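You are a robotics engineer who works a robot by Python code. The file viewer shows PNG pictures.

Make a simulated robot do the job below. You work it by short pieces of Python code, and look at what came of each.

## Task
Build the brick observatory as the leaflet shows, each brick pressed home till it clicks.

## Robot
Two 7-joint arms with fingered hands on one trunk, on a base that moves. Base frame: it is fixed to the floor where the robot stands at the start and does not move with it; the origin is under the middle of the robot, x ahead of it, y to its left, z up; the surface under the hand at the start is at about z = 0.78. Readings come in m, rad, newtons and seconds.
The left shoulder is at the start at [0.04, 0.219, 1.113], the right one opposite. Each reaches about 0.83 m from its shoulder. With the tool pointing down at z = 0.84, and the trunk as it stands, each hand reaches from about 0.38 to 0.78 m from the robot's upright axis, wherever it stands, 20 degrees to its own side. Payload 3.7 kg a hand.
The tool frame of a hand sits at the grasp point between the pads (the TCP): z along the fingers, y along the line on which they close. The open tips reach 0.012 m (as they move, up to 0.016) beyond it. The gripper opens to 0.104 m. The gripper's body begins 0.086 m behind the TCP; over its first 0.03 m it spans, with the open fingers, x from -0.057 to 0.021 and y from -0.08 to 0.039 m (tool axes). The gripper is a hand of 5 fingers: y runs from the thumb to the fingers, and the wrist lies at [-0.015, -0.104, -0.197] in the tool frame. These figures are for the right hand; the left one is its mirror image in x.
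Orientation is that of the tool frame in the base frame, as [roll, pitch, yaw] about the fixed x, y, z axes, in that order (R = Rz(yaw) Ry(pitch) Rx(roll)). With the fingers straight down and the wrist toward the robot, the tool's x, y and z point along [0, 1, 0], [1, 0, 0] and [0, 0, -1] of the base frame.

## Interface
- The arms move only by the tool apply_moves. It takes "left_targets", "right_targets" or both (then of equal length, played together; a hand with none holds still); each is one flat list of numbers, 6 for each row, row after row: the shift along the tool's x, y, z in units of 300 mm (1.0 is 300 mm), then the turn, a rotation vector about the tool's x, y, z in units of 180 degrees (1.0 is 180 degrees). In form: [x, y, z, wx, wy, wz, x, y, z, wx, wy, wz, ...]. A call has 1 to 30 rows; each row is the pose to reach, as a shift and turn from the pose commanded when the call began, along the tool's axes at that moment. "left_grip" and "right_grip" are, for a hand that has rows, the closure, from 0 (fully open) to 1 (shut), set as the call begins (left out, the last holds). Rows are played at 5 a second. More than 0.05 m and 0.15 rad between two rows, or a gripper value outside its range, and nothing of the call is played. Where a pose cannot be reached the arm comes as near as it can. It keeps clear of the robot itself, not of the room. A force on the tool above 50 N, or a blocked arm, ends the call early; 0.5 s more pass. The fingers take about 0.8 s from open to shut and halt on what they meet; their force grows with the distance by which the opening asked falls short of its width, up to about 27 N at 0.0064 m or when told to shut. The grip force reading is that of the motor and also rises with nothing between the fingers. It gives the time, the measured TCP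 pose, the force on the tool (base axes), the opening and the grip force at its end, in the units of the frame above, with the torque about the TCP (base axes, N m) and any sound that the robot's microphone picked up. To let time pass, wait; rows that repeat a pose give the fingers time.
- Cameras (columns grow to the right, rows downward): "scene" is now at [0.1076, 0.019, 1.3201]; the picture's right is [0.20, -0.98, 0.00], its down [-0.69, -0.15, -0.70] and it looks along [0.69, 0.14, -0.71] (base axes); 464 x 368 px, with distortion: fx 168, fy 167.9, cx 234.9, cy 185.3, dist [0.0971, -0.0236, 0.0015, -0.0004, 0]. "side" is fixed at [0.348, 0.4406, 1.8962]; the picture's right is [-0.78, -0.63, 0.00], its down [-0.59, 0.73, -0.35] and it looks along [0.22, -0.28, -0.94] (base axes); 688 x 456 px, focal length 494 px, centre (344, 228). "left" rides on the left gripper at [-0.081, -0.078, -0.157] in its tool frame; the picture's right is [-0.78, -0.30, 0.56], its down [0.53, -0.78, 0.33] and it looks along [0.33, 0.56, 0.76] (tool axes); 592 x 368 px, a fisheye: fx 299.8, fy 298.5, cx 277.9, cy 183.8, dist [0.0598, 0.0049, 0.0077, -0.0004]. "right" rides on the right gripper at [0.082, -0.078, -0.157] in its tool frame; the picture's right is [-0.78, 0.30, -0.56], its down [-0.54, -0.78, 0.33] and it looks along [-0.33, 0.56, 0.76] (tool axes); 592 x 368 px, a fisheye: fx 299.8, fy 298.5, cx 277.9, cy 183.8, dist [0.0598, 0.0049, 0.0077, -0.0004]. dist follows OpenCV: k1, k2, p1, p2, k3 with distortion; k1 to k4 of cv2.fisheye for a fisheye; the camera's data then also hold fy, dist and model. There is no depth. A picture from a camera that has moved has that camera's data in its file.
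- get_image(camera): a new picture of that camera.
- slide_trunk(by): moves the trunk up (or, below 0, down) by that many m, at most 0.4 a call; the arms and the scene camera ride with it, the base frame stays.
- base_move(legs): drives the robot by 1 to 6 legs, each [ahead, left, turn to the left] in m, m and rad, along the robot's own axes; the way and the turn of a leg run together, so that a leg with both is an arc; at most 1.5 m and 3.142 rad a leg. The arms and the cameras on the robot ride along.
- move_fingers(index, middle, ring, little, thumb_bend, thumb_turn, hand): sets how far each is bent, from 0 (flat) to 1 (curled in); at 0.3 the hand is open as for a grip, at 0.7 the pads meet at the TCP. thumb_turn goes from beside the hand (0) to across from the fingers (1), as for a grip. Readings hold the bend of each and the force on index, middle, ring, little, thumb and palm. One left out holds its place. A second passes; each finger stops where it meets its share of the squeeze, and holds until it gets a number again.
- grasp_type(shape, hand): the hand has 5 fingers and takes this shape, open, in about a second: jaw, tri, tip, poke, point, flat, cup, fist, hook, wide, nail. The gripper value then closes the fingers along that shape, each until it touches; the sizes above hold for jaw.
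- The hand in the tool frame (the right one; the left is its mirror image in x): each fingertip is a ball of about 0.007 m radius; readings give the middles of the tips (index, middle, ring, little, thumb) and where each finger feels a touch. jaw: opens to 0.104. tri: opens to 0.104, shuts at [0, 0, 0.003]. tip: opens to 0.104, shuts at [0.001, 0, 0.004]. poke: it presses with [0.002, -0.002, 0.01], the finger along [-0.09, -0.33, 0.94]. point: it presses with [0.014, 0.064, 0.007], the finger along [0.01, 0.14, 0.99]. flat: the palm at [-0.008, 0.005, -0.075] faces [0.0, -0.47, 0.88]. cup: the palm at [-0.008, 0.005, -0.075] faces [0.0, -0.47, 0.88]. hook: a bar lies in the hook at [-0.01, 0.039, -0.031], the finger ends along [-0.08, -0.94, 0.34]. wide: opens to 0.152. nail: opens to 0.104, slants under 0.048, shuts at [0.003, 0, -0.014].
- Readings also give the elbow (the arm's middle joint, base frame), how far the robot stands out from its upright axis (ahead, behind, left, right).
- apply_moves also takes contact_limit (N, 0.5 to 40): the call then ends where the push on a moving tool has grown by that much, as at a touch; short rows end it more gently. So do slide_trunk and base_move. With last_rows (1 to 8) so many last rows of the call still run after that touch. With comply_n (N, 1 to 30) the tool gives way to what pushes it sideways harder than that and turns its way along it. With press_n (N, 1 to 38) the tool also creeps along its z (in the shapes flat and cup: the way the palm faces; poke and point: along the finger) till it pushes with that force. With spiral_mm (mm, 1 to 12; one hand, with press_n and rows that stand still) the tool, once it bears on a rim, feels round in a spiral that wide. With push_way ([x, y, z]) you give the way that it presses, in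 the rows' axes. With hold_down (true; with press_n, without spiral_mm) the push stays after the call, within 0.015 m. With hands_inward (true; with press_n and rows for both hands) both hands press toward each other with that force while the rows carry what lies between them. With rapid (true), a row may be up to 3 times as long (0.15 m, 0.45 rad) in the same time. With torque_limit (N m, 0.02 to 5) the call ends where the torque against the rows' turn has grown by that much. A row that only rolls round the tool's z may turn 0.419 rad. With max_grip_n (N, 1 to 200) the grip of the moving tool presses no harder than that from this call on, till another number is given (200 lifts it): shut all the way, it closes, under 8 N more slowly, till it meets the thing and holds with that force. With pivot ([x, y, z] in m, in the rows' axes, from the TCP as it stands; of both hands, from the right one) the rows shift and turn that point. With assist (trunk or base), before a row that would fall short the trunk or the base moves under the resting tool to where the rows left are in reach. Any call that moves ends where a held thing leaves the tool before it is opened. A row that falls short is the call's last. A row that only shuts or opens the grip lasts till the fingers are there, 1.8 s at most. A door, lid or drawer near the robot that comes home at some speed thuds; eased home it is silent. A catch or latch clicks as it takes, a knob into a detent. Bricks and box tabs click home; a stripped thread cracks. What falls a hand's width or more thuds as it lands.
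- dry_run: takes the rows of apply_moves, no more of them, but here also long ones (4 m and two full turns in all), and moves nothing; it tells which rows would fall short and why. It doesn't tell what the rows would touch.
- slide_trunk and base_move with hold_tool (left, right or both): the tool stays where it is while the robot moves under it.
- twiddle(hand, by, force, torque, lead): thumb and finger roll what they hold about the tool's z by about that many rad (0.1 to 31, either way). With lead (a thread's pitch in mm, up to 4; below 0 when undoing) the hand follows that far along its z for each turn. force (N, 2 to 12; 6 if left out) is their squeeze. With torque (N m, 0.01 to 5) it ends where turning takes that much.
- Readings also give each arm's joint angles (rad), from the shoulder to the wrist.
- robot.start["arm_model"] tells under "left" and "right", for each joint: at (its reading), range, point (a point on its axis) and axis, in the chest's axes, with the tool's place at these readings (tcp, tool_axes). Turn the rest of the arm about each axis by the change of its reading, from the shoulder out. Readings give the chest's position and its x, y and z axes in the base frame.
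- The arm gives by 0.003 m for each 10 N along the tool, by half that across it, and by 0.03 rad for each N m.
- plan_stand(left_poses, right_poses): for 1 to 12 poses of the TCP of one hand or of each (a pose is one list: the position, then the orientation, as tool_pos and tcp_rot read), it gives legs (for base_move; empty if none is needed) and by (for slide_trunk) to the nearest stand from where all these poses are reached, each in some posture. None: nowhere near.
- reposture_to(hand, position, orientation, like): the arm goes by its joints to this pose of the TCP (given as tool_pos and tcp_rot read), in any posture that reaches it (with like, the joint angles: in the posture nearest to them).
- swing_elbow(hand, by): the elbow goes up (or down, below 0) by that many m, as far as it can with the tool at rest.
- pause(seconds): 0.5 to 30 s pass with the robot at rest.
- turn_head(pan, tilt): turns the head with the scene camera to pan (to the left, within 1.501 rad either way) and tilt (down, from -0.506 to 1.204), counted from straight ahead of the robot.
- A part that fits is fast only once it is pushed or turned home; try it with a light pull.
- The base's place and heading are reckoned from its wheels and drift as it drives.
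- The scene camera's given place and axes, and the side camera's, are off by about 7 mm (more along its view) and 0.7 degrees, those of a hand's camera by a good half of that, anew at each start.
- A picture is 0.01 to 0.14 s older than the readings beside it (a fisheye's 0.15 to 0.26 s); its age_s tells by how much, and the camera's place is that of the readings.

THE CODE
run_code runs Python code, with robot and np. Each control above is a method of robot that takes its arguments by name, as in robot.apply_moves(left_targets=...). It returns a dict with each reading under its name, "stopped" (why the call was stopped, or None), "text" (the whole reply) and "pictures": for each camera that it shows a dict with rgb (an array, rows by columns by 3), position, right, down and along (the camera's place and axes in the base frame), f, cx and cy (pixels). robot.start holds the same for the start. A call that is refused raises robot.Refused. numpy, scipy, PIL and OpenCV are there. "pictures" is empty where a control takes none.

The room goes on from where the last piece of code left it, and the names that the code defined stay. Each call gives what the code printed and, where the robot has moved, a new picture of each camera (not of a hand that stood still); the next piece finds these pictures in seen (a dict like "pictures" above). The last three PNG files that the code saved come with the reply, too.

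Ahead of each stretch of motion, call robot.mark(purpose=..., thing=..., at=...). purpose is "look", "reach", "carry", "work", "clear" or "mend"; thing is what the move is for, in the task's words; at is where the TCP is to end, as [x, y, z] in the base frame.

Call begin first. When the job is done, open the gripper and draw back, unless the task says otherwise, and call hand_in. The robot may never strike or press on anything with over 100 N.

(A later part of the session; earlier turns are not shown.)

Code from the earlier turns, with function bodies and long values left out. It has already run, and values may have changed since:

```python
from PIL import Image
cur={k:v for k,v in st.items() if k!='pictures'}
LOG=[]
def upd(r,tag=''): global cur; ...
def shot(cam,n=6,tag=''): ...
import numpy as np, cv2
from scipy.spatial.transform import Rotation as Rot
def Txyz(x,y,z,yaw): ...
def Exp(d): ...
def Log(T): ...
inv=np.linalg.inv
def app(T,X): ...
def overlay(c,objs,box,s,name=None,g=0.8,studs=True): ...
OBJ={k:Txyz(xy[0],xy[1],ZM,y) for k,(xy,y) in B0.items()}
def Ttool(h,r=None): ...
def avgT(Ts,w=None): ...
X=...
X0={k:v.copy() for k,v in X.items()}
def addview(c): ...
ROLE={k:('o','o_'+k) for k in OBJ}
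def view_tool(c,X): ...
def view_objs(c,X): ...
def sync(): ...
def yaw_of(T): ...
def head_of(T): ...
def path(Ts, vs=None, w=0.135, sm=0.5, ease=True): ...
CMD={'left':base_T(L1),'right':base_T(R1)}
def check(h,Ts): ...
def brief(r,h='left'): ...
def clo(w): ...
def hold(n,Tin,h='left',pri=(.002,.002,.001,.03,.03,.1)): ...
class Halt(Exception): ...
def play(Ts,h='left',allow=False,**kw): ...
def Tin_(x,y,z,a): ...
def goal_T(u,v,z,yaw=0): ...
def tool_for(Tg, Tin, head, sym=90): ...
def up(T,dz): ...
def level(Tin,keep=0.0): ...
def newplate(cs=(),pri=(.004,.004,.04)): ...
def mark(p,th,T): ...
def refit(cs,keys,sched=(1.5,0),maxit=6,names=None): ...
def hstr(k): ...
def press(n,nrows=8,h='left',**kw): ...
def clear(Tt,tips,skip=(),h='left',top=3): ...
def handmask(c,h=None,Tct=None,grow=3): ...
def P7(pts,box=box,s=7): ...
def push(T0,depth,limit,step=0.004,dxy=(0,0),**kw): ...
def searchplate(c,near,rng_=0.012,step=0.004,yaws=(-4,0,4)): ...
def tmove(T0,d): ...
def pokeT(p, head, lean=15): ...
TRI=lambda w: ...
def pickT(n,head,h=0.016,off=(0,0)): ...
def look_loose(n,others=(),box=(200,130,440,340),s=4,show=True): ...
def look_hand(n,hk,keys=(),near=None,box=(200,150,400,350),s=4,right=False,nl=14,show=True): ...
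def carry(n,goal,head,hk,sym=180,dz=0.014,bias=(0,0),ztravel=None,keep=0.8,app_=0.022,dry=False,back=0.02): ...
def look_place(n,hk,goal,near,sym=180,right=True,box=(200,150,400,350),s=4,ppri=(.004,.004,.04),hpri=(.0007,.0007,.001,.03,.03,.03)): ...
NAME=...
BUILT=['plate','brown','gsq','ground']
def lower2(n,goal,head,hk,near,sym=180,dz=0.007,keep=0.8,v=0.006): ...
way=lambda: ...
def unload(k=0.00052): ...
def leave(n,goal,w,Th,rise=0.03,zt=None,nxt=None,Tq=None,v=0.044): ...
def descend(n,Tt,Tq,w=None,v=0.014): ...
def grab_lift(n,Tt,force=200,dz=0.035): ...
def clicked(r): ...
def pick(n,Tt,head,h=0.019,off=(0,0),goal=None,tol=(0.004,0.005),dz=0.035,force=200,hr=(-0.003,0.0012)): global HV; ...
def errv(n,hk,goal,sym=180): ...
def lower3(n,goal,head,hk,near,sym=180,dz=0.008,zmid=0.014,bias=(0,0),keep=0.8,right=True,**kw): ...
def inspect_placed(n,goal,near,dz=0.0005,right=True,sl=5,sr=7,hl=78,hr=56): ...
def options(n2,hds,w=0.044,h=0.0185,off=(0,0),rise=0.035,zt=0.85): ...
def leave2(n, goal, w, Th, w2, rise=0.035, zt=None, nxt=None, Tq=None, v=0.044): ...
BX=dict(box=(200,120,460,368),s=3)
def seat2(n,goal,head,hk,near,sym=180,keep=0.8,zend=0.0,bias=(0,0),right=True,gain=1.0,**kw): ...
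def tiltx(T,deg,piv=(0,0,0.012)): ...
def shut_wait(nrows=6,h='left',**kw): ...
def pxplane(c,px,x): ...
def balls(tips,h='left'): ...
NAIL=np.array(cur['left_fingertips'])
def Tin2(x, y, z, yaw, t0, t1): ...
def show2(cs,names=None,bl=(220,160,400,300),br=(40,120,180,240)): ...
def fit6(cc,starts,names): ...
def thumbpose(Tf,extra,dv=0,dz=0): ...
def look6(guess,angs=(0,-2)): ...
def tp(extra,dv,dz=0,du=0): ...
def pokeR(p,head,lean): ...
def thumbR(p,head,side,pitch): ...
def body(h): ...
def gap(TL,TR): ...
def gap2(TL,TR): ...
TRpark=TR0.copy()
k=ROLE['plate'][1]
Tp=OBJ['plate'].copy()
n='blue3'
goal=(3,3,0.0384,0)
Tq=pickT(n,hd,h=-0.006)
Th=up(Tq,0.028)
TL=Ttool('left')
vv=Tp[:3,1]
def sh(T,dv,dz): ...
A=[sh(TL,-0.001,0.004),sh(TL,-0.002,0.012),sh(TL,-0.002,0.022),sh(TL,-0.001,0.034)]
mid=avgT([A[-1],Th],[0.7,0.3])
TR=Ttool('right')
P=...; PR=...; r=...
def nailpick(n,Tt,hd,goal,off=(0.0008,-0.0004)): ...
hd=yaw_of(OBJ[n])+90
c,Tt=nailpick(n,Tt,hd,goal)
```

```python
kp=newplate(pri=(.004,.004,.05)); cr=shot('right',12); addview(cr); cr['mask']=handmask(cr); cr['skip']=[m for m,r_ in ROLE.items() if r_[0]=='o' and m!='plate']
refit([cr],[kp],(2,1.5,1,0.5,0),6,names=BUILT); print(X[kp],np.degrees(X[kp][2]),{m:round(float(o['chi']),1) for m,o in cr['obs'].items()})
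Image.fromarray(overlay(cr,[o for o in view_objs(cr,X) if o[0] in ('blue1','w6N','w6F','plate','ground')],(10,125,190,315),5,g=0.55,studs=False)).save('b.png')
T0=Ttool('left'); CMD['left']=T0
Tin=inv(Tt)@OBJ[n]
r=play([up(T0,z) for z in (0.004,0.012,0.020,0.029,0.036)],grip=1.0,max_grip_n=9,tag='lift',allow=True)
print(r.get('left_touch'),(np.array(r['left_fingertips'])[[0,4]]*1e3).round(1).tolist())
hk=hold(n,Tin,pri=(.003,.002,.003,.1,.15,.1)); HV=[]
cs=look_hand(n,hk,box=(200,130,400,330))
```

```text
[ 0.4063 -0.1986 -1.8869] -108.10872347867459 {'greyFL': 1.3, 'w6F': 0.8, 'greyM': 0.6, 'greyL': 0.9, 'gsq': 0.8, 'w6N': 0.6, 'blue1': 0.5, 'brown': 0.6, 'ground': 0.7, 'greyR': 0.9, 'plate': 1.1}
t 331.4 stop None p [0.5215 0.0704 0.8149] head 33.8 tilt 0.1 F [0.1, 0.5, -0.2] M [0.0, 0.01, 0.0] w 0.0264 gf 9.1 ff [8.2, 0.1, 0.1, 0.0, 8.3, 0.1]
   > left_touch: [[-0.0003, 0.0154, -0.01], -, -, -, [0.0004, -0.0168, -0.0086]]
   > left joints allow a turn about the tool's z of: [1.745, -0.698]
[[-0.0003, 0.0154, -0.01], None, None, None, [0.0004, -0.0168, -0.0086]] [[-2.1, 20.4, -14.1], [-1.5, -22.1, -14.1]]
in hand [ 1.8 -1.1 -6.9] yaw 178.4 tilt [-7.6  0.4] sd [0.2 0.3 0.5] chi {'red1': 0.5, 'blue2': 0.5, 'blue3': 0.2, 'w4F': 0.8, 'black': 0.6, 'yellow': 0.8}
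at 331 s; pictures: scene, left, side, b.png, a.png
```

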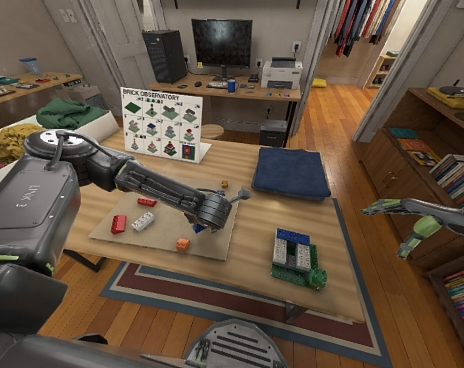

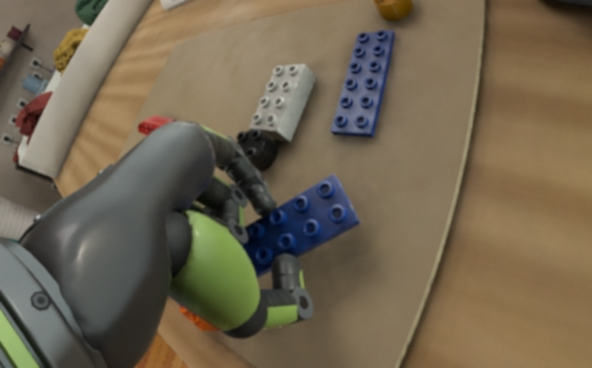

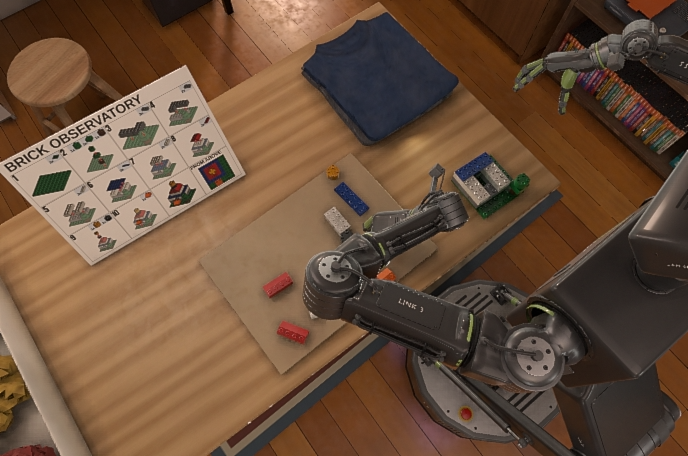

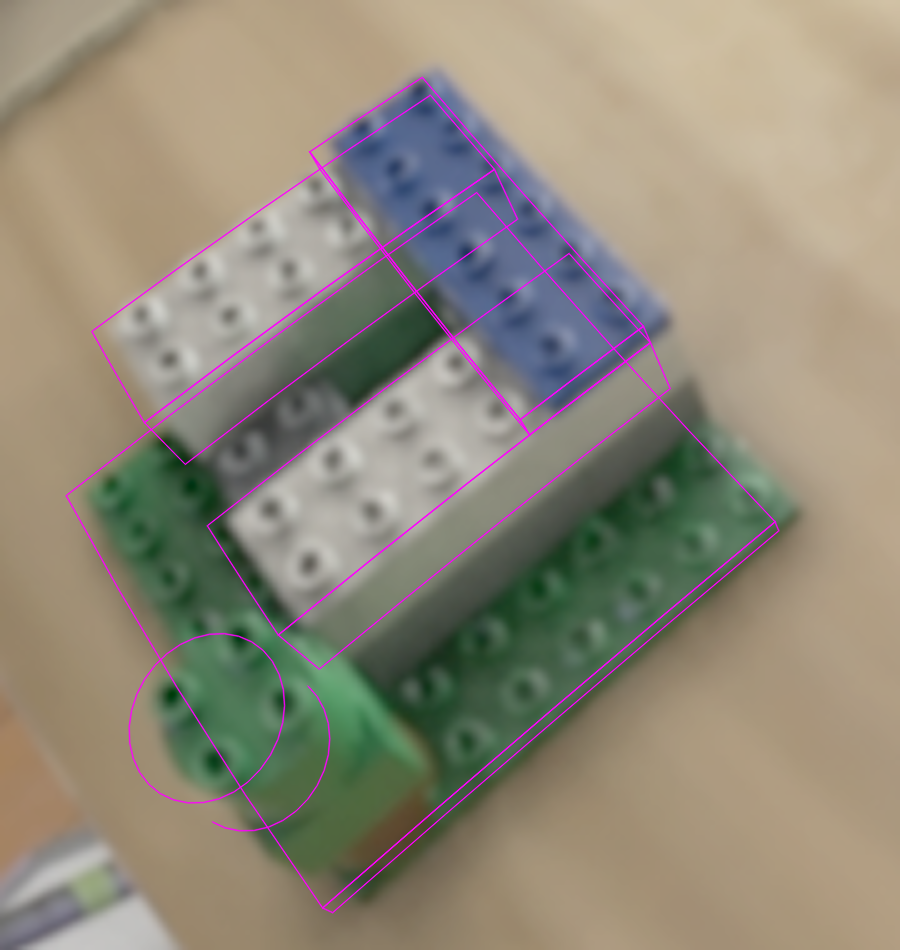

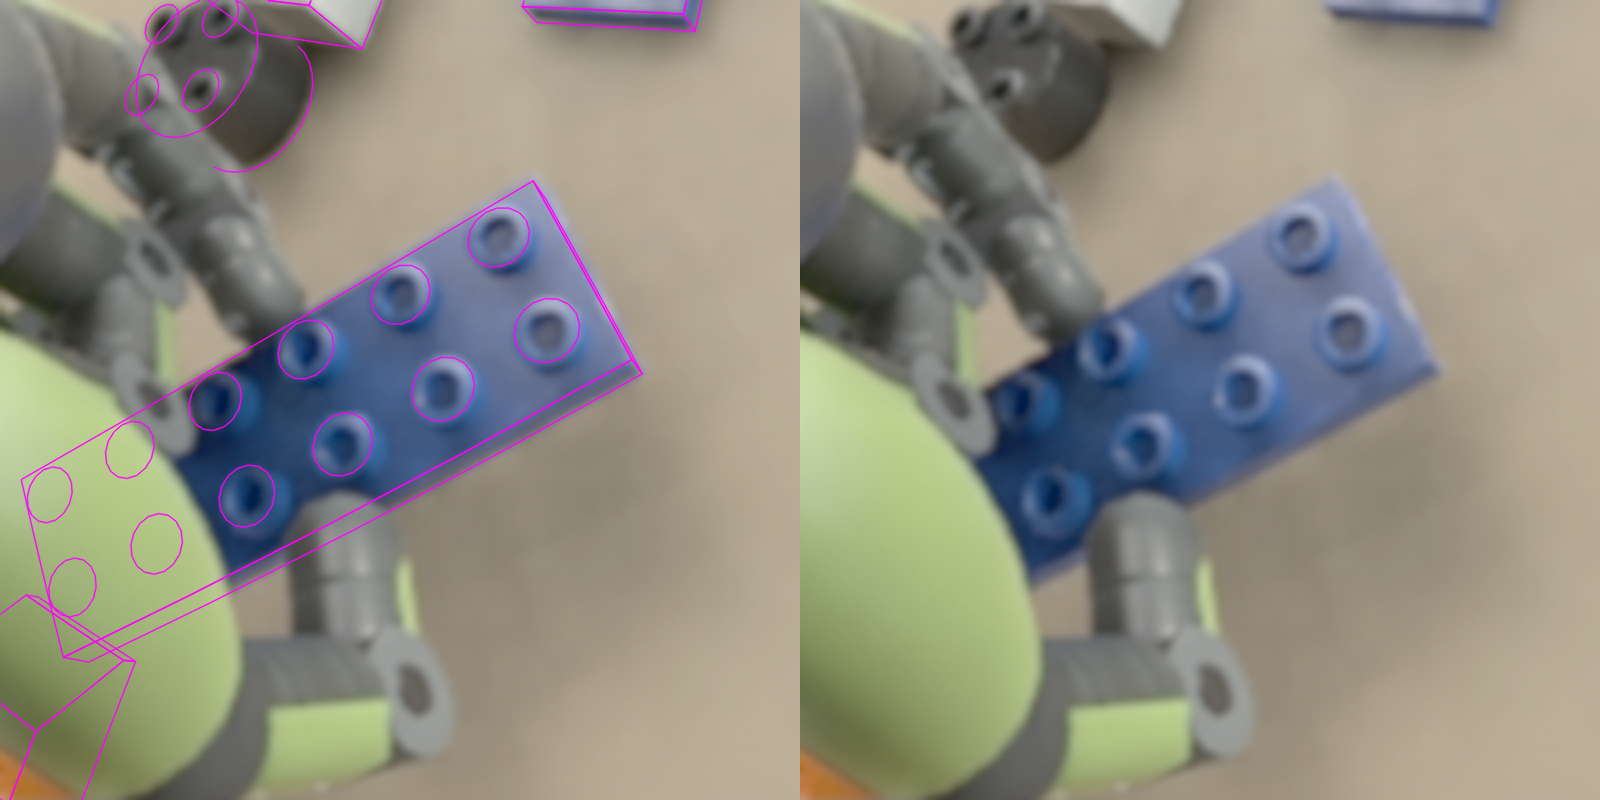

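```python
X[kp][:]+=[0.006,-0.001,0]; X0[kp]=X[kp].copy(); X['v_%d'%cr['id']][:]=0
refit([cr],[kp],(2,1.5,1,0.5,0),8,names=BUILT); print(X[kp],np.degrees(X[kp][2]),{m:round(float(o['chi']),1) for m,o in cr['obs'].items()},X['v_%d'%cr['id']])
Image.fromarray(overlay(cr,[o for o in view_objs(cr,X) if o[0] in ('blue1','w6N','w6F','plate','ground')],(10,125,190,315),5,g=0.55,studs=False)).save('b.png')
print(cur['time'],[ (t,d['time']) for t,d in LOG[-3:]])
```

```text
[ 0.4106 -0.2025 -1.8674] -106.99541435738315 {'greyFL': 0.4, 'w6F': 0.6, 'greyM': 0.4, 'greyL': 0.8, 'gsq': 0.5, 'w6N': 1.0, 'blue1': 0.9, 'brown': 0.5, 'ground': 0.5, 'greyR': 0.6, 'plate': 1.4} [ 0.      0.     -0.      0.0008  0.0001  0.0005]
331.4 [('press', 328.2), ('shut', 329.9), ('lift', 331.4)]
at 331 s; pictures: b.png
```

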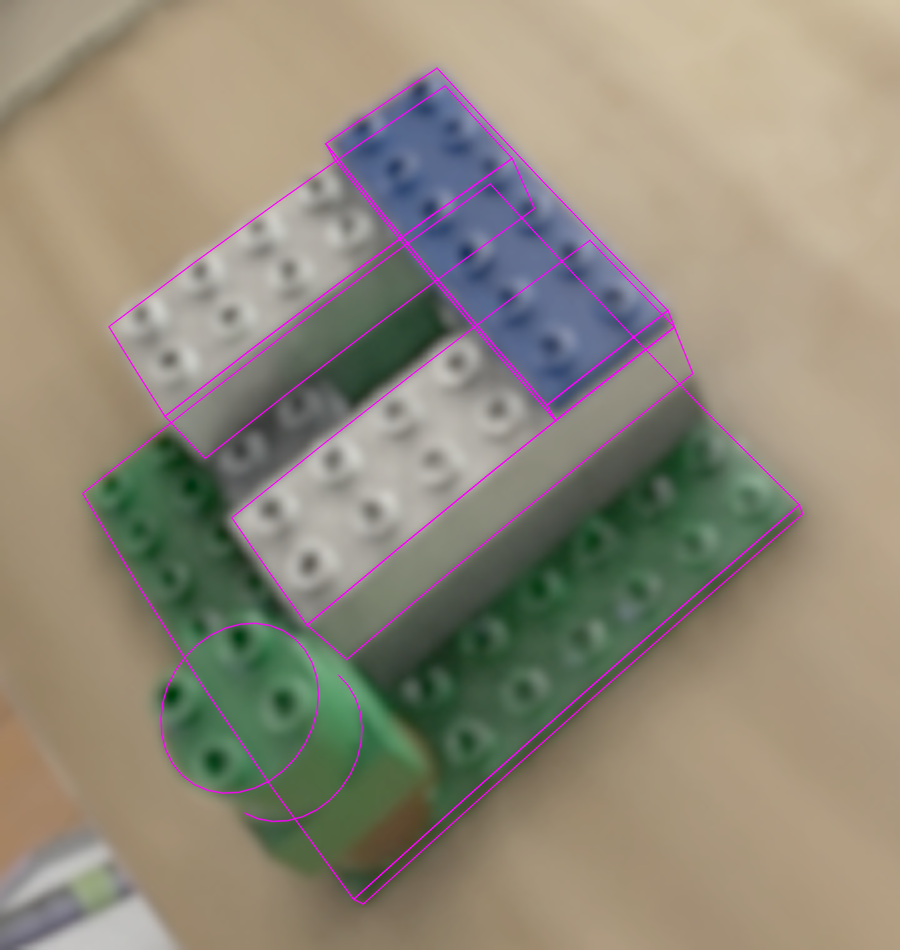

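```python
ims=[]
for cam,box,s in (('side',(440,140,540,230),8),('scene',(250,215,340,305),8)):
    cc=shot(cam,10); addview(cc); cc['mask']=None
    ims.append(overlay(cc,[o for o in view_objs(cc,X) if o[0] in ('blue1','w6N','w6F','plate','ground')],box,s,g=0.6,studs=False))
Image.fromarray(np.hstack(ims)).save('b.png')
print(Ttool('right')[:3,3],cr['Tb'][:3,3])
```

```text
[ 0.431  -0.3972  0.9126] [ 0.4313 -0.3969  0.9132]
at 331 s; pictures: b.png
```

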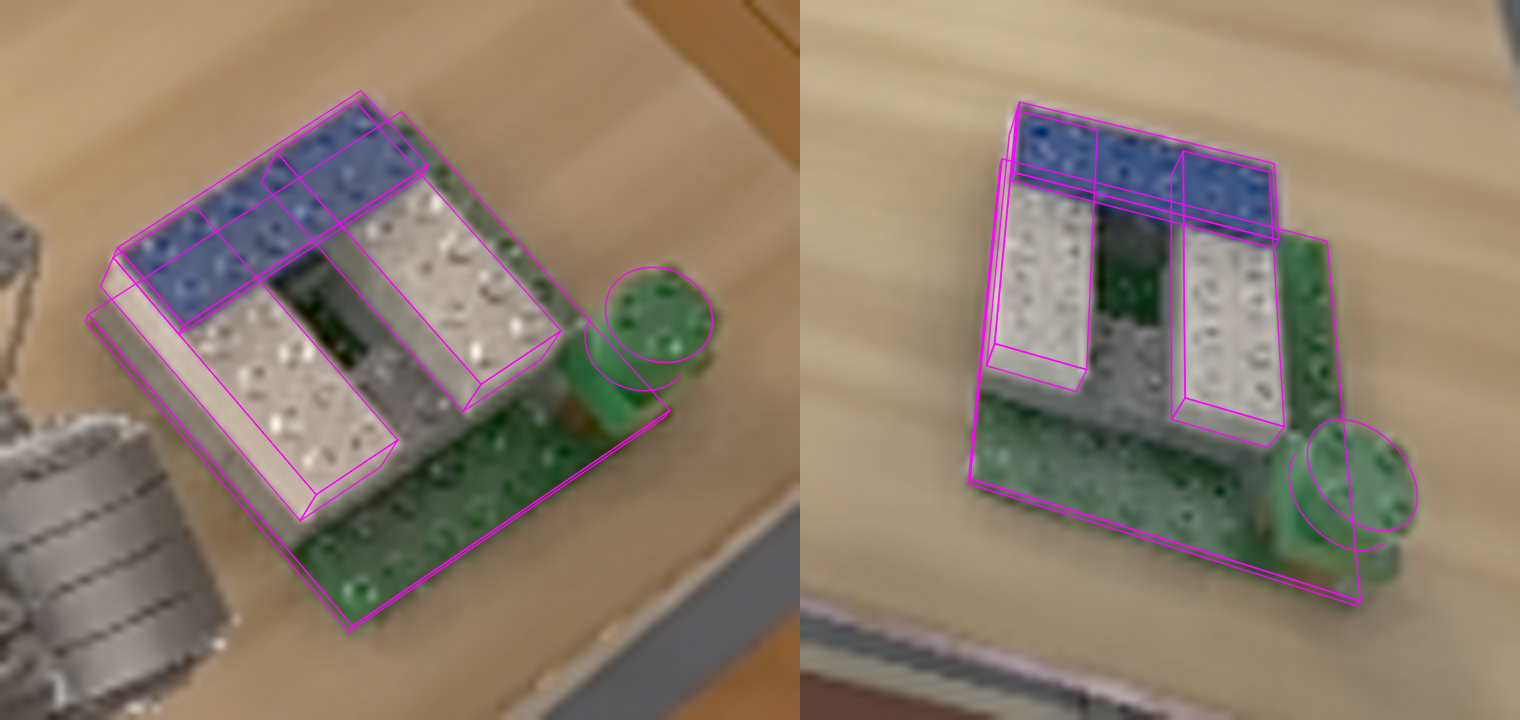

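```python
near=BUILT+[n]; sync()
head=yaw_of(OBJ['plate'])+90
home=tool_for(goal_T(*goal),level(Exp(X[hk]),0),head,180); print(head_of(home),clear(home,cur['left_fingertips'],skip=(n,),top=3))
carry(n,goal,head,hk,sym=180,dz=0.017,keep=0.0,bias=(-1.0,0.6),app_=0.016)
print(cur.get('left_touch'))
X[hk][:]=Log(Tin2(2.3,-0.8,-4.5,178.4,-12,0.4))
hk,cs=look_place(n,hk,goal,near,hpri=(.0015,.001,.002,.05,.12,.04),**BX); show2(cs,br=(30,140,170,260))
```

```text
-18.598170191843124 [(6.7, 'w6N', [-2, 17, -15]), (9.5, 'blue1', [-2, 33, -25]), (12.9, 'w6F', [-2, -22, -14])]
11 every row is in reach
t 334.7 stop None p [ 0.4    -0.1844  0.8386] head -18.6 tilt 0.2 F [0.4, -0.6, 0.3] M [0.04, -0.02, -0.03] w 0.0264 gf 9.1 ff [9.7, 0.0, 0.0, 0.0, 9.8, 0.0]
   > left_touch: [[0.0013, 0.0154, -0.0082], -, -, -, [0.0014, -0.0167, -0.009]]
   > left joints allow a turn about the tool's z of: [1.396, -1.222]
[[0.0013, 0.0154, -0.0082], None, None, None, [0.0014, -0.0167, -0.009]]
in hand [ 2.3 -0.2 -5.8] yaw -176.8 tilt [-6.6 -0.6] sd [0.2 0.2 0.5] [ 0.4103 -0.2011 -1.8677] | du 1.0 dv 1.5 dz 16.8 mm, yaw -4.7, tilt (6.2 -0.9) chi {'greyFL': 0.7, 'greyM': 0.8, 'gsq': 0.8, 'w6N': 0.4, 'blue1': 0.9, 'blue3': 0.4, 'brown': 0.4, 'ground': 0.5, 'greyR': 0.6, 'plate': 0.9}
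at 335 s; pictures: scene, left, side, a.png
```

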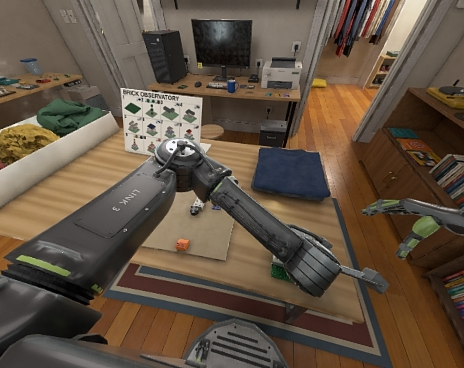

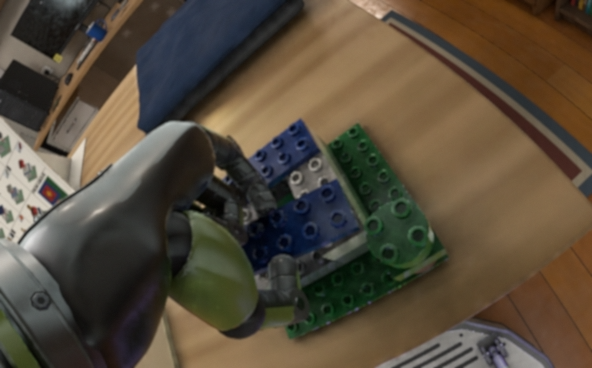

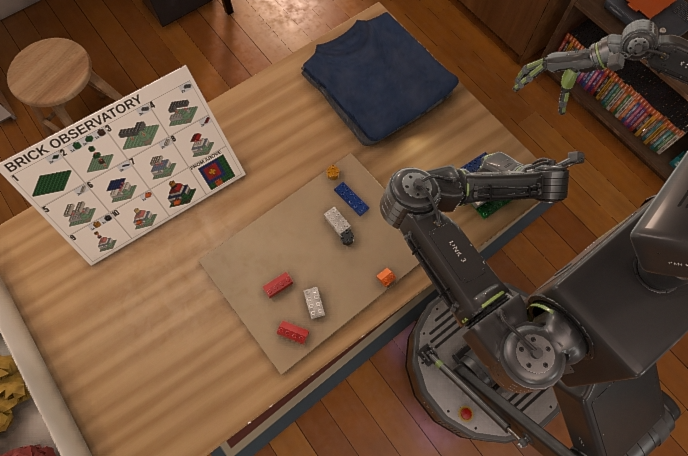

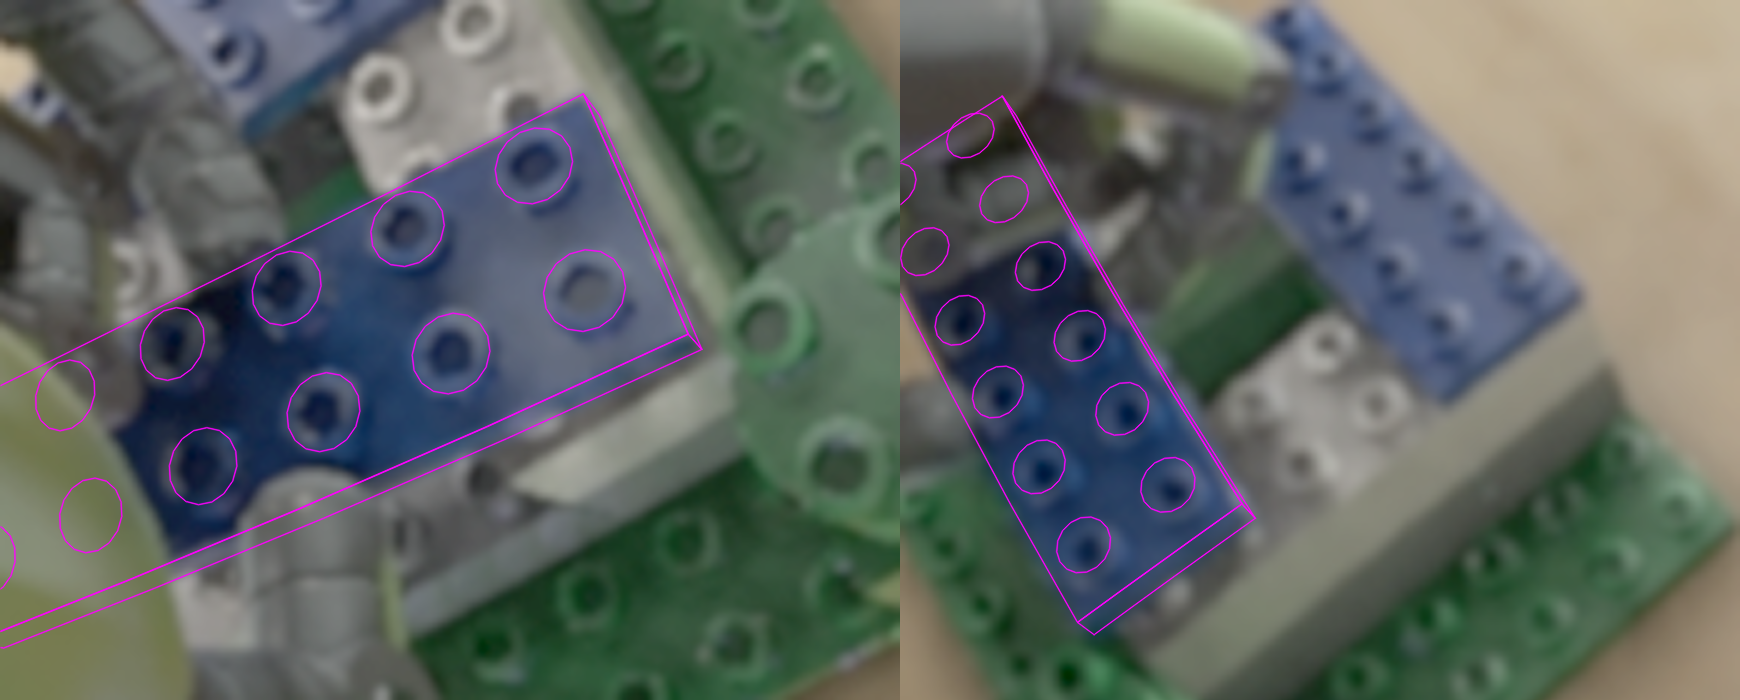

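```python
def levelpinch(hk,zp=-0.0086):
    T=Exp(X[hk]); t=T[:2,2]; h_=T[2,3]-zp
    return Tin_(T[0,3]+h_*t[0],T[1,3],T[2,3],yaw_of(T))
def lowerP(n,goal,head,hk,near,dz,bias=(0,0.5),fr=(0.35,0.7,0.92,1.0),tilt=-3,br=(30,140,170,260)):
    Tg=goal_T(*goal); Tt=view_tool(HV[-1],X); CMD['left']=Tt; TinL=levelpinch(hk)
    home=tool_for(Tg,TinL,head,180); home[:3,3]+=OBJ['plate'][:3,:3]@np.r_[bias,0]*1e-3; tgt=up(home,dz); P=[]
    for a,b in zip(fr,np.linspace(0,1,len(fr)+1)[1:]):
        T=avgT([Tt,tgt],[1-min(1,a*1.3),min(1,a*1.3)]); T[2,3]=Tt[2,3]*(1-b)+tgt[2,3]*b; P.append(T)
    r=play(P,tag='lower',allow=True)
    T=Exp(X[hk]); X[hk][:]=Log(Tin2(*(T[:3,3]*1e3),yaw_of(T),tilt,0.1))
    hk,cs=look_place(n,hk,goal,near,ppri=(.0015,.0015,.015),hpri=(.001,.001,.0015,.05,.1,.04),**BX); show2(cs,br=br)
    print('raw dz %.1f'%(((Ttool('left')@Exp(X[hk]))[2,3]-goal_T(*goal)[2,3])*1e3)); return hk,cs
hk,cs=lowerP(n,goal,head,hk,near,0.008,tilt=-5)
```

```text
t 336.0 stop None p [ 0.3974 -0.1826  0.8286] head -14.3 tilt 0.4 F [0.7, 1.0, -0.9] M [-0.02, -0.02, 0.01] w 0.0264 gf 8.6 ff [9.8, 0.0, 0.0, 0.0, 9.8, 0.0]
   > left_touch: [[0.0007, 0.0144, -0.0087], -, -, -, [0.0023, -0.0156, -0.009]]
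   > left joints allow a turn about the tool's z of: [1.571, -1.222]
in hand [ 2.8  0.2 -5.6] yaw -176.8 tilt [-7.2 -0.5] sd [0.2 0.2 0.5] [ 0.4095 -0.2008 -1.8692] | du -0.8 dv 0.3 dz 7.4 mm, yaw -0.4, tilt (7.5 0.2) chi {'greyFL': 0.3, 'greyM': 0.6, 'gsq': 0.9, 'w6N': 0.5, 'blue1': 0.8, 'blue3': 0.8, 'brown': 0.2, 'ground': 0.4, 'greyR': 0.4, 'plate': 0.9}
raw dz 8.9
at 336 s; pictures: scene, left, side, a.png
```

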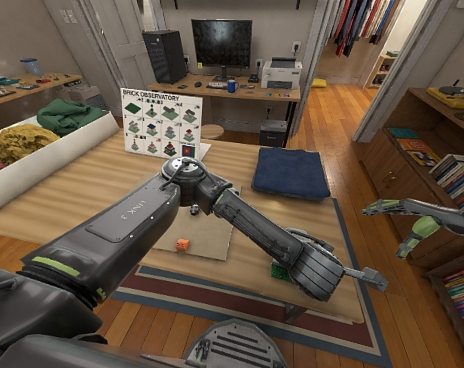

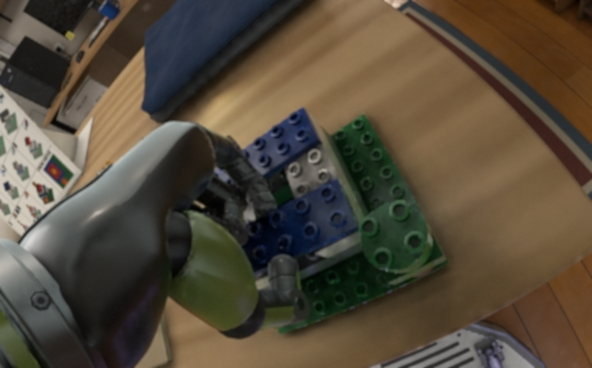

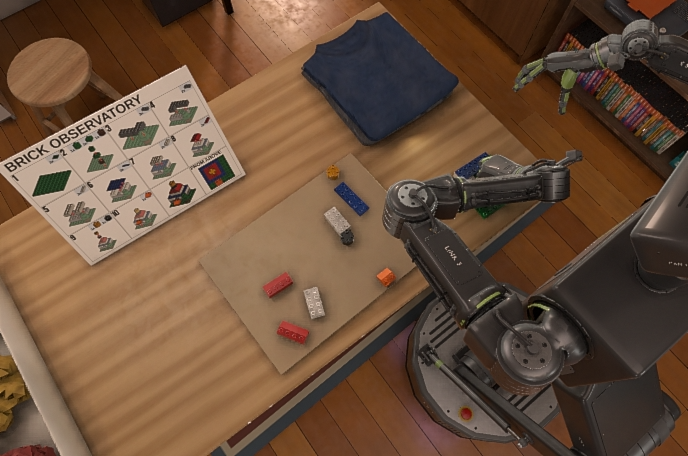

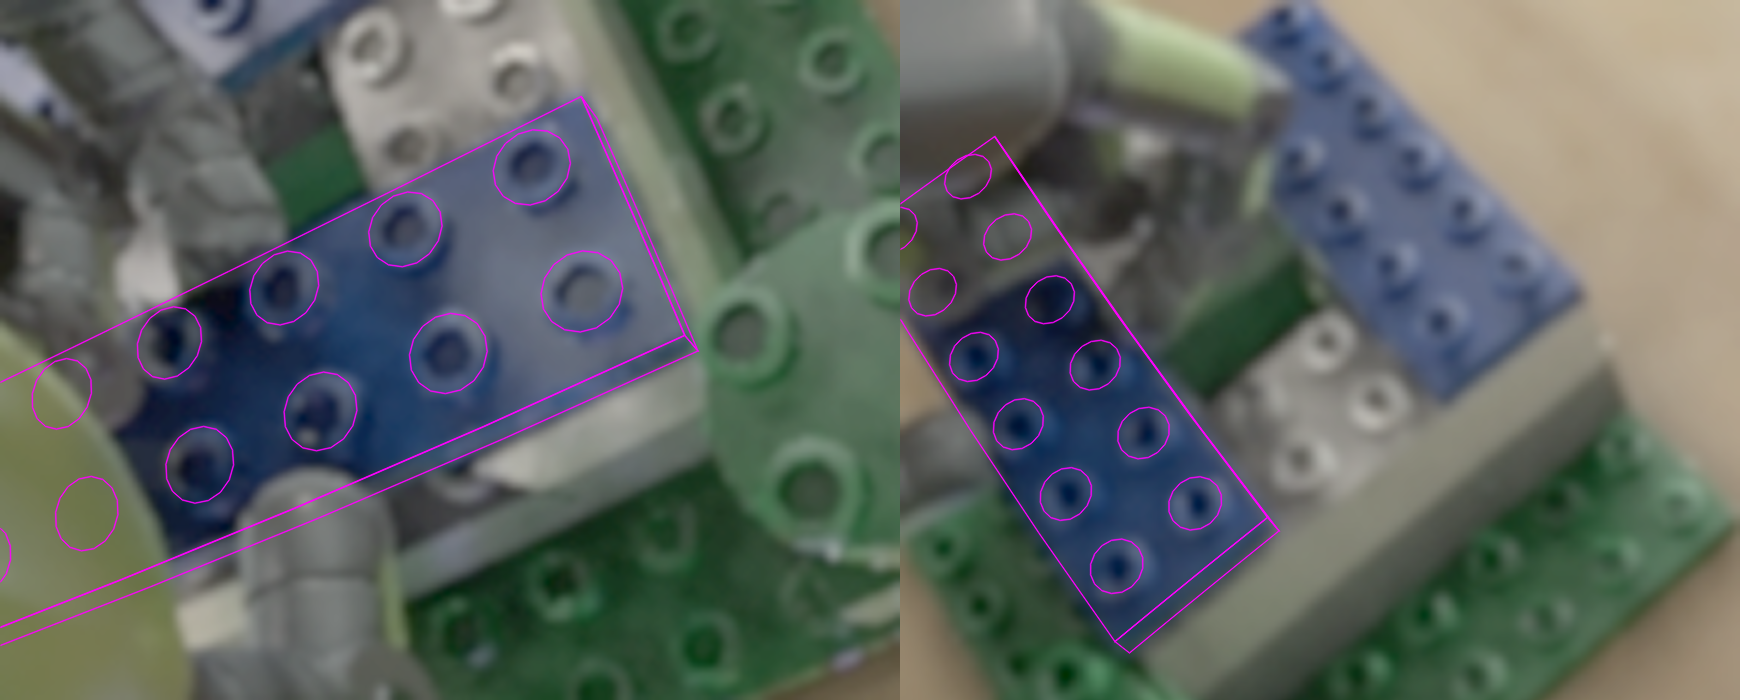

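```python
def seatP(n,goal,hk,near,zs,duv=(0,0),dyaw=0,br=(30,140,170,260)):
    Tt=view_tool(HV[-1],X); CMD['left']=Tt; P=[]
    for z in zs:
        T=up(Tt,-z); T[:3,3]+=OBJ['plate'][:3,:3]@np.r_[duv,0]*1e-3; T[:3,:3]=Rot.from_euler('z',dyaw,degrees=True).as_matrix()@T[:3,:3]; P.append(T)
    mark('work',NAME[n],P[-1]); r=play(P,tag='seat',allow=True)
    T=levelpinch(hk); X[hk][:]=Log(Tin2(*(T[:3,3]*1e3),yaw_of(T),-0.5,0.1))
    hk,cs=look_place(n,hk,goal,near,ppri=(.0015,.0015,.015),hpri=(.001,.001,.0015,.05,.1,.04),**BX); show2(cs,br=br)
    print('raw dz %.1f'%(((Ttool('left')@Exp(X[hk]))[2,3]-goal_T(*goal)[2,3])*1e3)); return hk,cs
hk,cs=seatP(n,goal,hk,near,(0.0025,0.005,0.0065,0.0075),duv=(0.4,0.1),dyaw=0.2)
```

```text
t 337.3 stop None p [ 0.398  -0.184   0.8217] head -13.8 tilt 0.4 F [-0.1, 0.0, 1.0] M [0.02, 0.01, -0.03] w 0.0264 gf 9.4 ff [9.1, 0.1, 0.0, 0.0, 9.7, 0.1]
   > left_touch: [[0.0009, 0.0151, -0.0086], -, -, -, [0.0003, -0.0155, -0.0097]]
   > left joints allow a turn about the tool's z of: [4.538, -1.222]
in hand [ 2.3 -0.4 -7.4] yaw -176.9 tilt [-1.5 -0.8] sd [0.2 0.2 0.4] [ 0.408  -0.2024 -1.8622] | du -0.6 dv 0.5 dz 3.8 mm, yaw -0.2, tilt (1.8 -0.4) chi {'greyFL': 0.4, 'greyM': 0.7, 'gsq': 0.5, 'w6N': 0.4, 'blue1': 0.5, 'blue3': 0.5, 'brown': 0.2, 'ground': 0.4, 'greyR': 0.5, 'plate': 0.9}
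raw dz 3.8
at 337 s; pictures: scene, left, side, a.png
```

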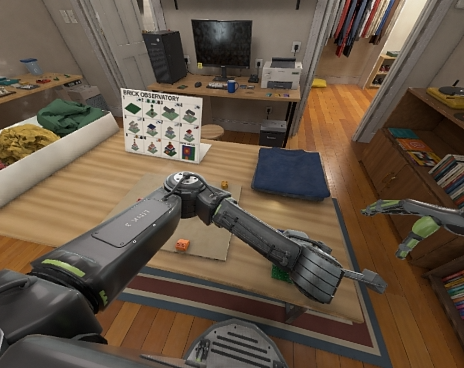

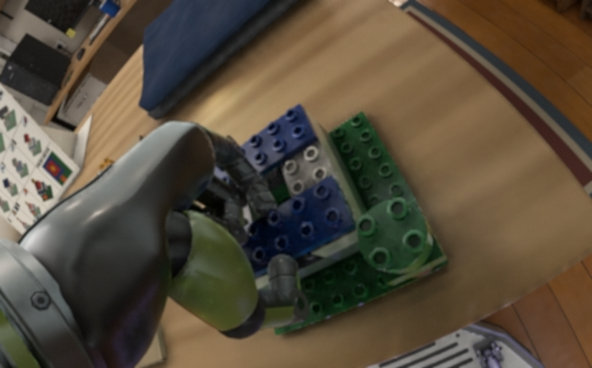

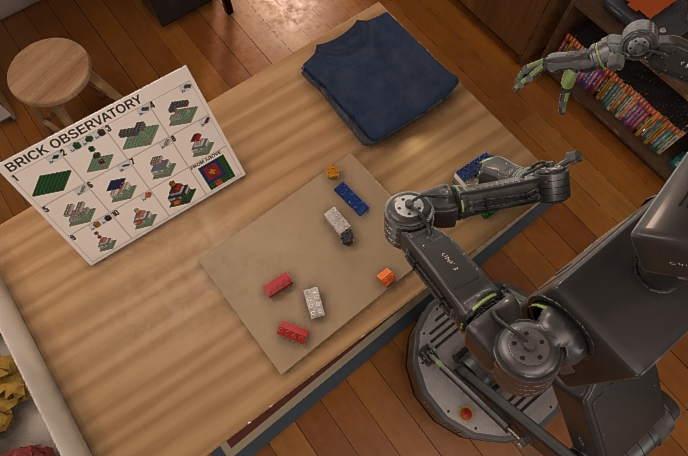

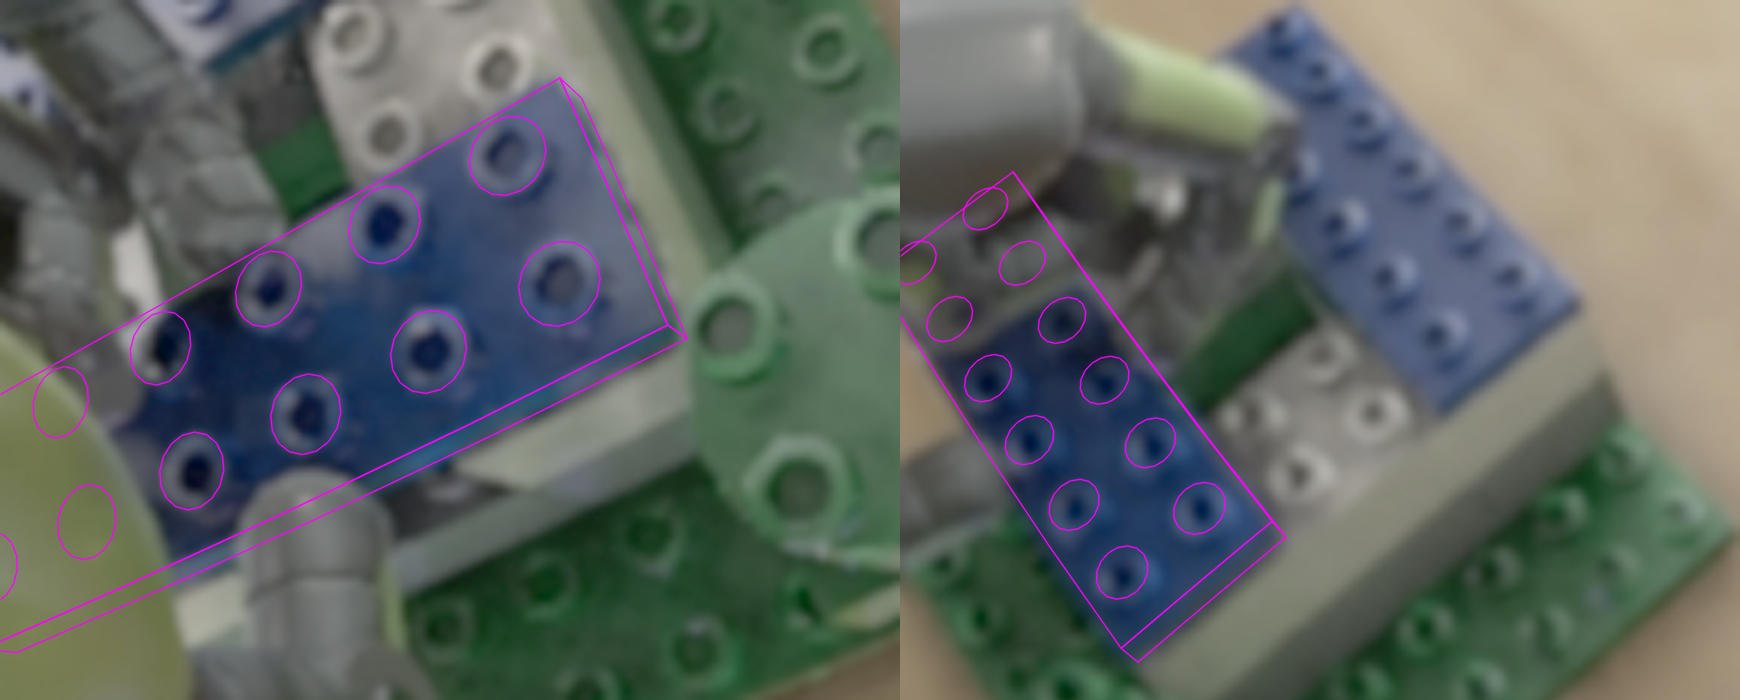

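```python
T0=Ttool('left'); CMD['left']=T0
pc=app(goal_T(*goal),np.array([0,0,0.0064+0.0028+0.0075]))
print(pc, pokeT(pc,head)[:3,3])
Th=up(pokeT(pc,head),0.022)
P=[T0,T0]+path([T0,up(T0,0.022),Th],[0.012,0.02],sm=0.35); print(len(P),check('left',P))
mark('clear',NAME[n],Th); r=play(P,grip=clo(0.039),tag='leave',allow=True)
r=upd(robot.grasp_type(shape='poke',hand='left'),'shape'); brief(r); print((np.array(r['left_fingertips'])*1e3).round(1).tolist())
cs,kq=inspect_placed(n,goal,near,dz=0.003); show2(cs,bl=(220,190,400,330),br=(30,140,170,260))
```

```text
[ 0.3973 -0.1825  0.842 ] [ 0.3962 -0.18    0.8446]
8 every row is in reach
t 339.9 stop None p [ 0.3958 -0.179   0.8666] head -16.9 tilt 15.5 F [0.2, -0.1, 0.1] M [0.01, 0.05, 0.0] w 0.0395 gf 0.0 ff [0.0, 0.0, 0.0, 0.0, 0.0, 0.0]
   > left joints allow a turn about the tool's z of: [1.745, -0.873]
t 341.5 stop None p [ 0.3959 -0.179   0.8663] head -16.9 tilt 15.5 F [0.4, -0.1, 0.3] M [0.01, 0.01, 0.0] w 0.0001 gf 0.1 ff [0.1, 0.0, 0.0, 0.0, 0.1, 0.0]
[[-1.6, 2.9, 4.0], [9.3, -3.9, -44.1], [24.6, -6.7, -53.9], [38.0, -9.7, -56.1], [-10.4, 1.1, -39.9]]
blue3 du 0.2 dv 0.5 dz 3.2 mm tilt (1.3 -0.3) yaw -0.4 sd [0.4 0.5 0.3 0.7 0.4 0.3] [ 0.4077 -0.2034 -1.8558]
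at 342 s; pictures: scene, left, side, b.png, a.png
```

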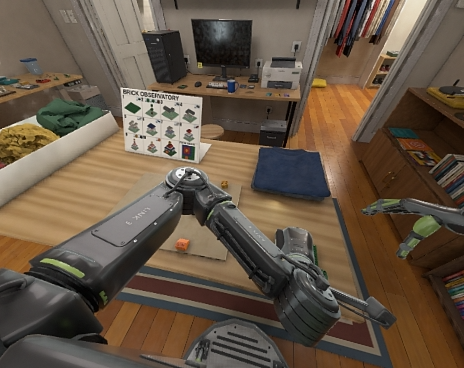

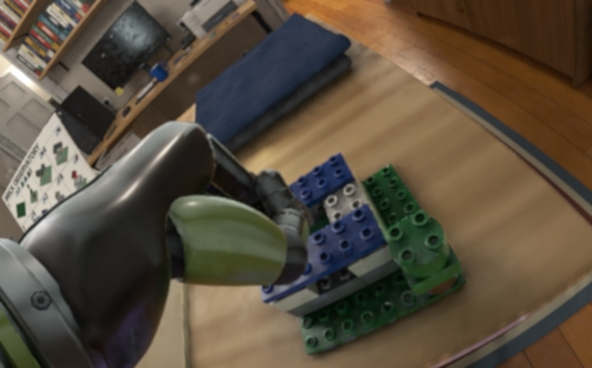

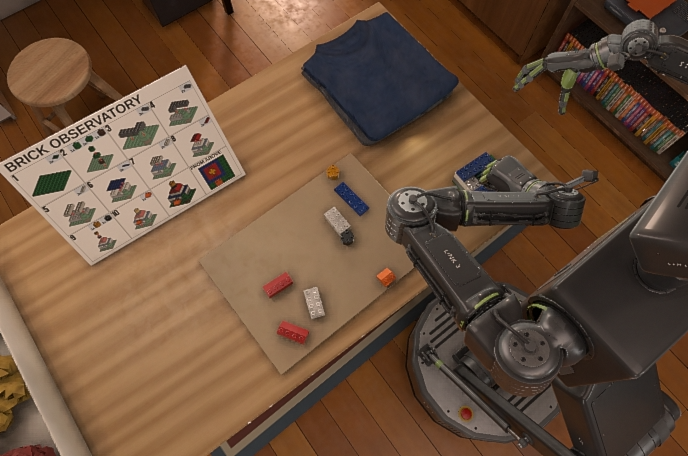

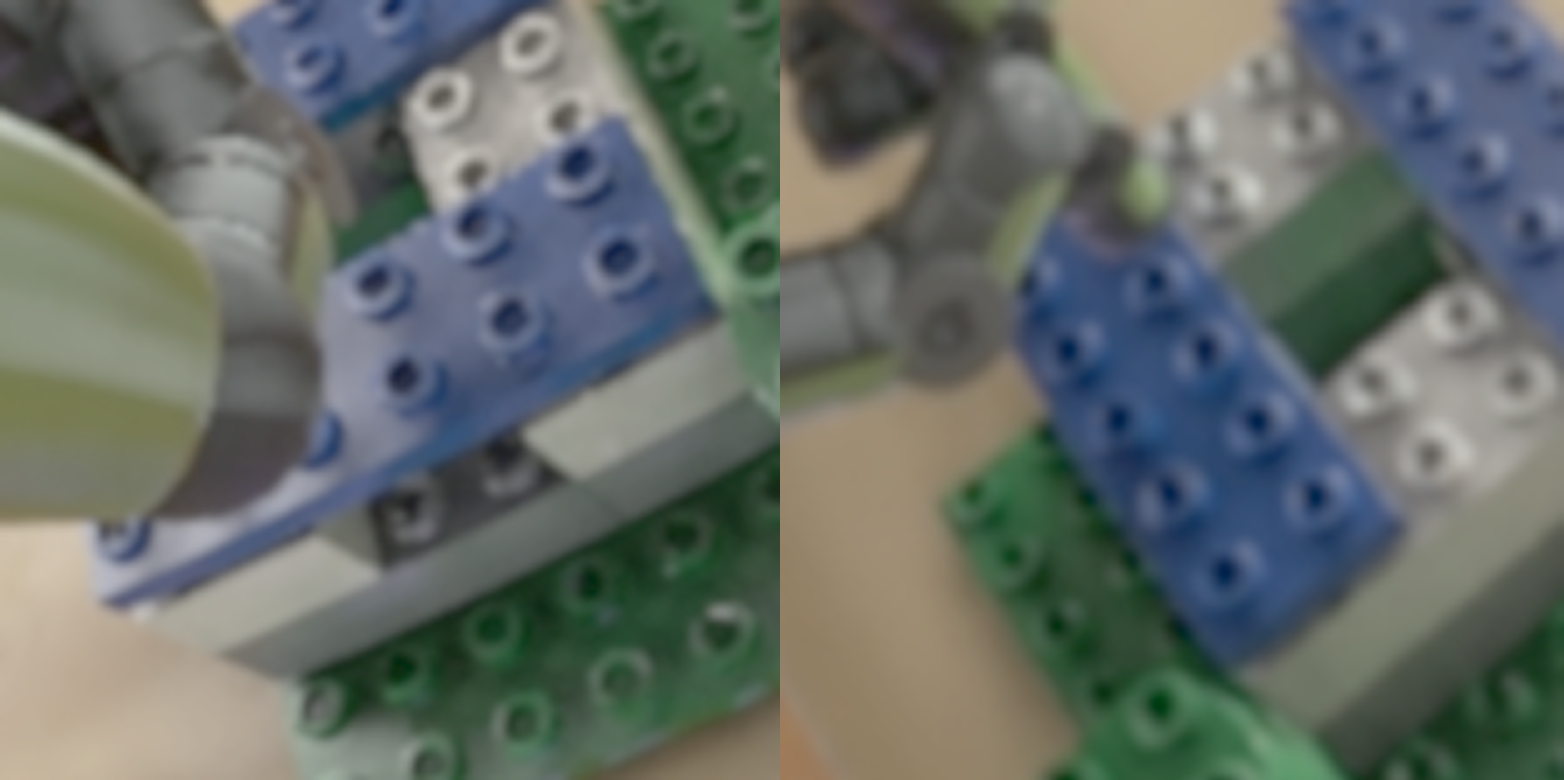

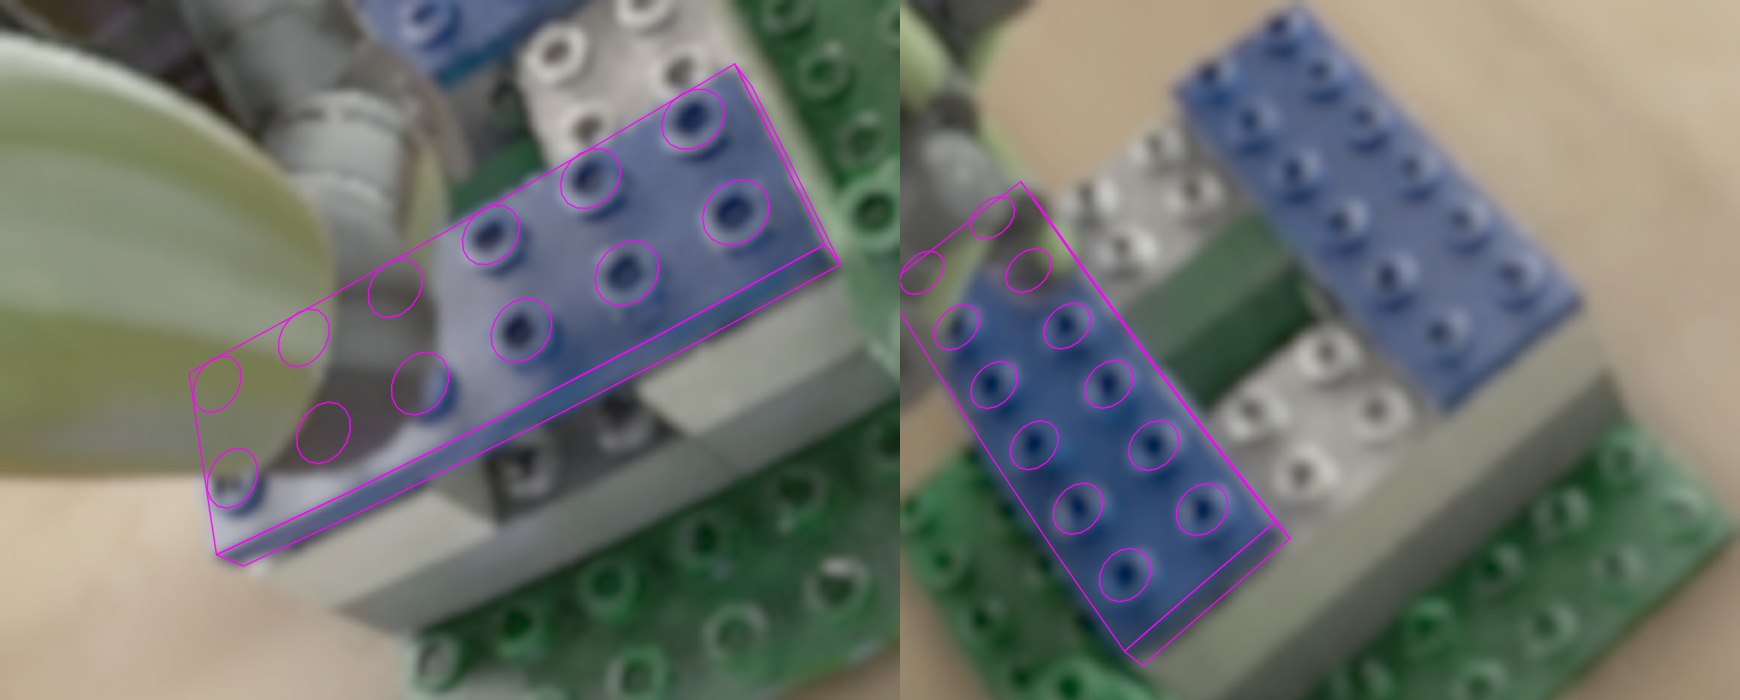

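```python
head=yaw_of(OBJ['plate'])+90
pc=app(goal_T(*goal),np.array([-0.0012,-0.002,0.0064+0.003+0.0045+0.0085]))
Tq=pokeT(pc,head); T0=view_tool(cs[0],X); CMD['left']=T0; mark('work',NAME[n],up(Tq,-0.005))
r=play(path([T0,Tq],[0.010]),tag='down',allow=True)
r=press(6,5); print(app(inv(goal_T(*goal))@Ttool('left'),np.array([r['left_fingertips'][0],r['left_touch'][0]]))*1e3)
cs,kq=inspect_placed(n,goal,near,dz=0.003); show2(cs,bl=(220,170,400,310),br=(30,140,170,260))
```

```text
t 342.7 stop None p [ 0.3946 -0.1778  0.8494] head -16.1 tilt 15.2 F [0.5, 0.6, -0.4] M [-0.03, 0.01, 0.01] w 0.0001 gf 0.1 ff [0.0, 0.2, 0.0, 0.0, 0.0, 0.1]
   > left joints allow a turn about the tool's z of: [2.269, -0.873]
t 344.0 stop None p [ 0.3947 -0.1784  0.8441] head -16.1 tilt 15.3 F [0.4, -0.5, 4.3] M [-0.05, -0.01, 0.03] w 0.0001 gf 0.1 ff [4.8, 0.0, 0.0, 0.0, 0.0, 0.1]
   > left_mean force: [0.14, -0.22, 1.61]
   > left_touch: [[-0.0019, -0.0006, 0.0071], -, -, -, -]
   > right_mean force: [-0.39, -0.22, 0.04]
   > left joints allow a turn about the tool's z of: [2.269, -0.873]
[[-2.8516 -0.9248 16.6968]
 [-2.1877 -2.191  11.8166]]
blue3 du 0.2 dv 0.6 dz 3.0 mm tilt (2.6 -0.5) yaw -0.3 sd [0.4 0.5 0.3 0.5 0.5 0.3] [ 0.4078 -0.2033 -1.8563]
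at 344 s; pictures: scene, left, side, b.png, a.png
```

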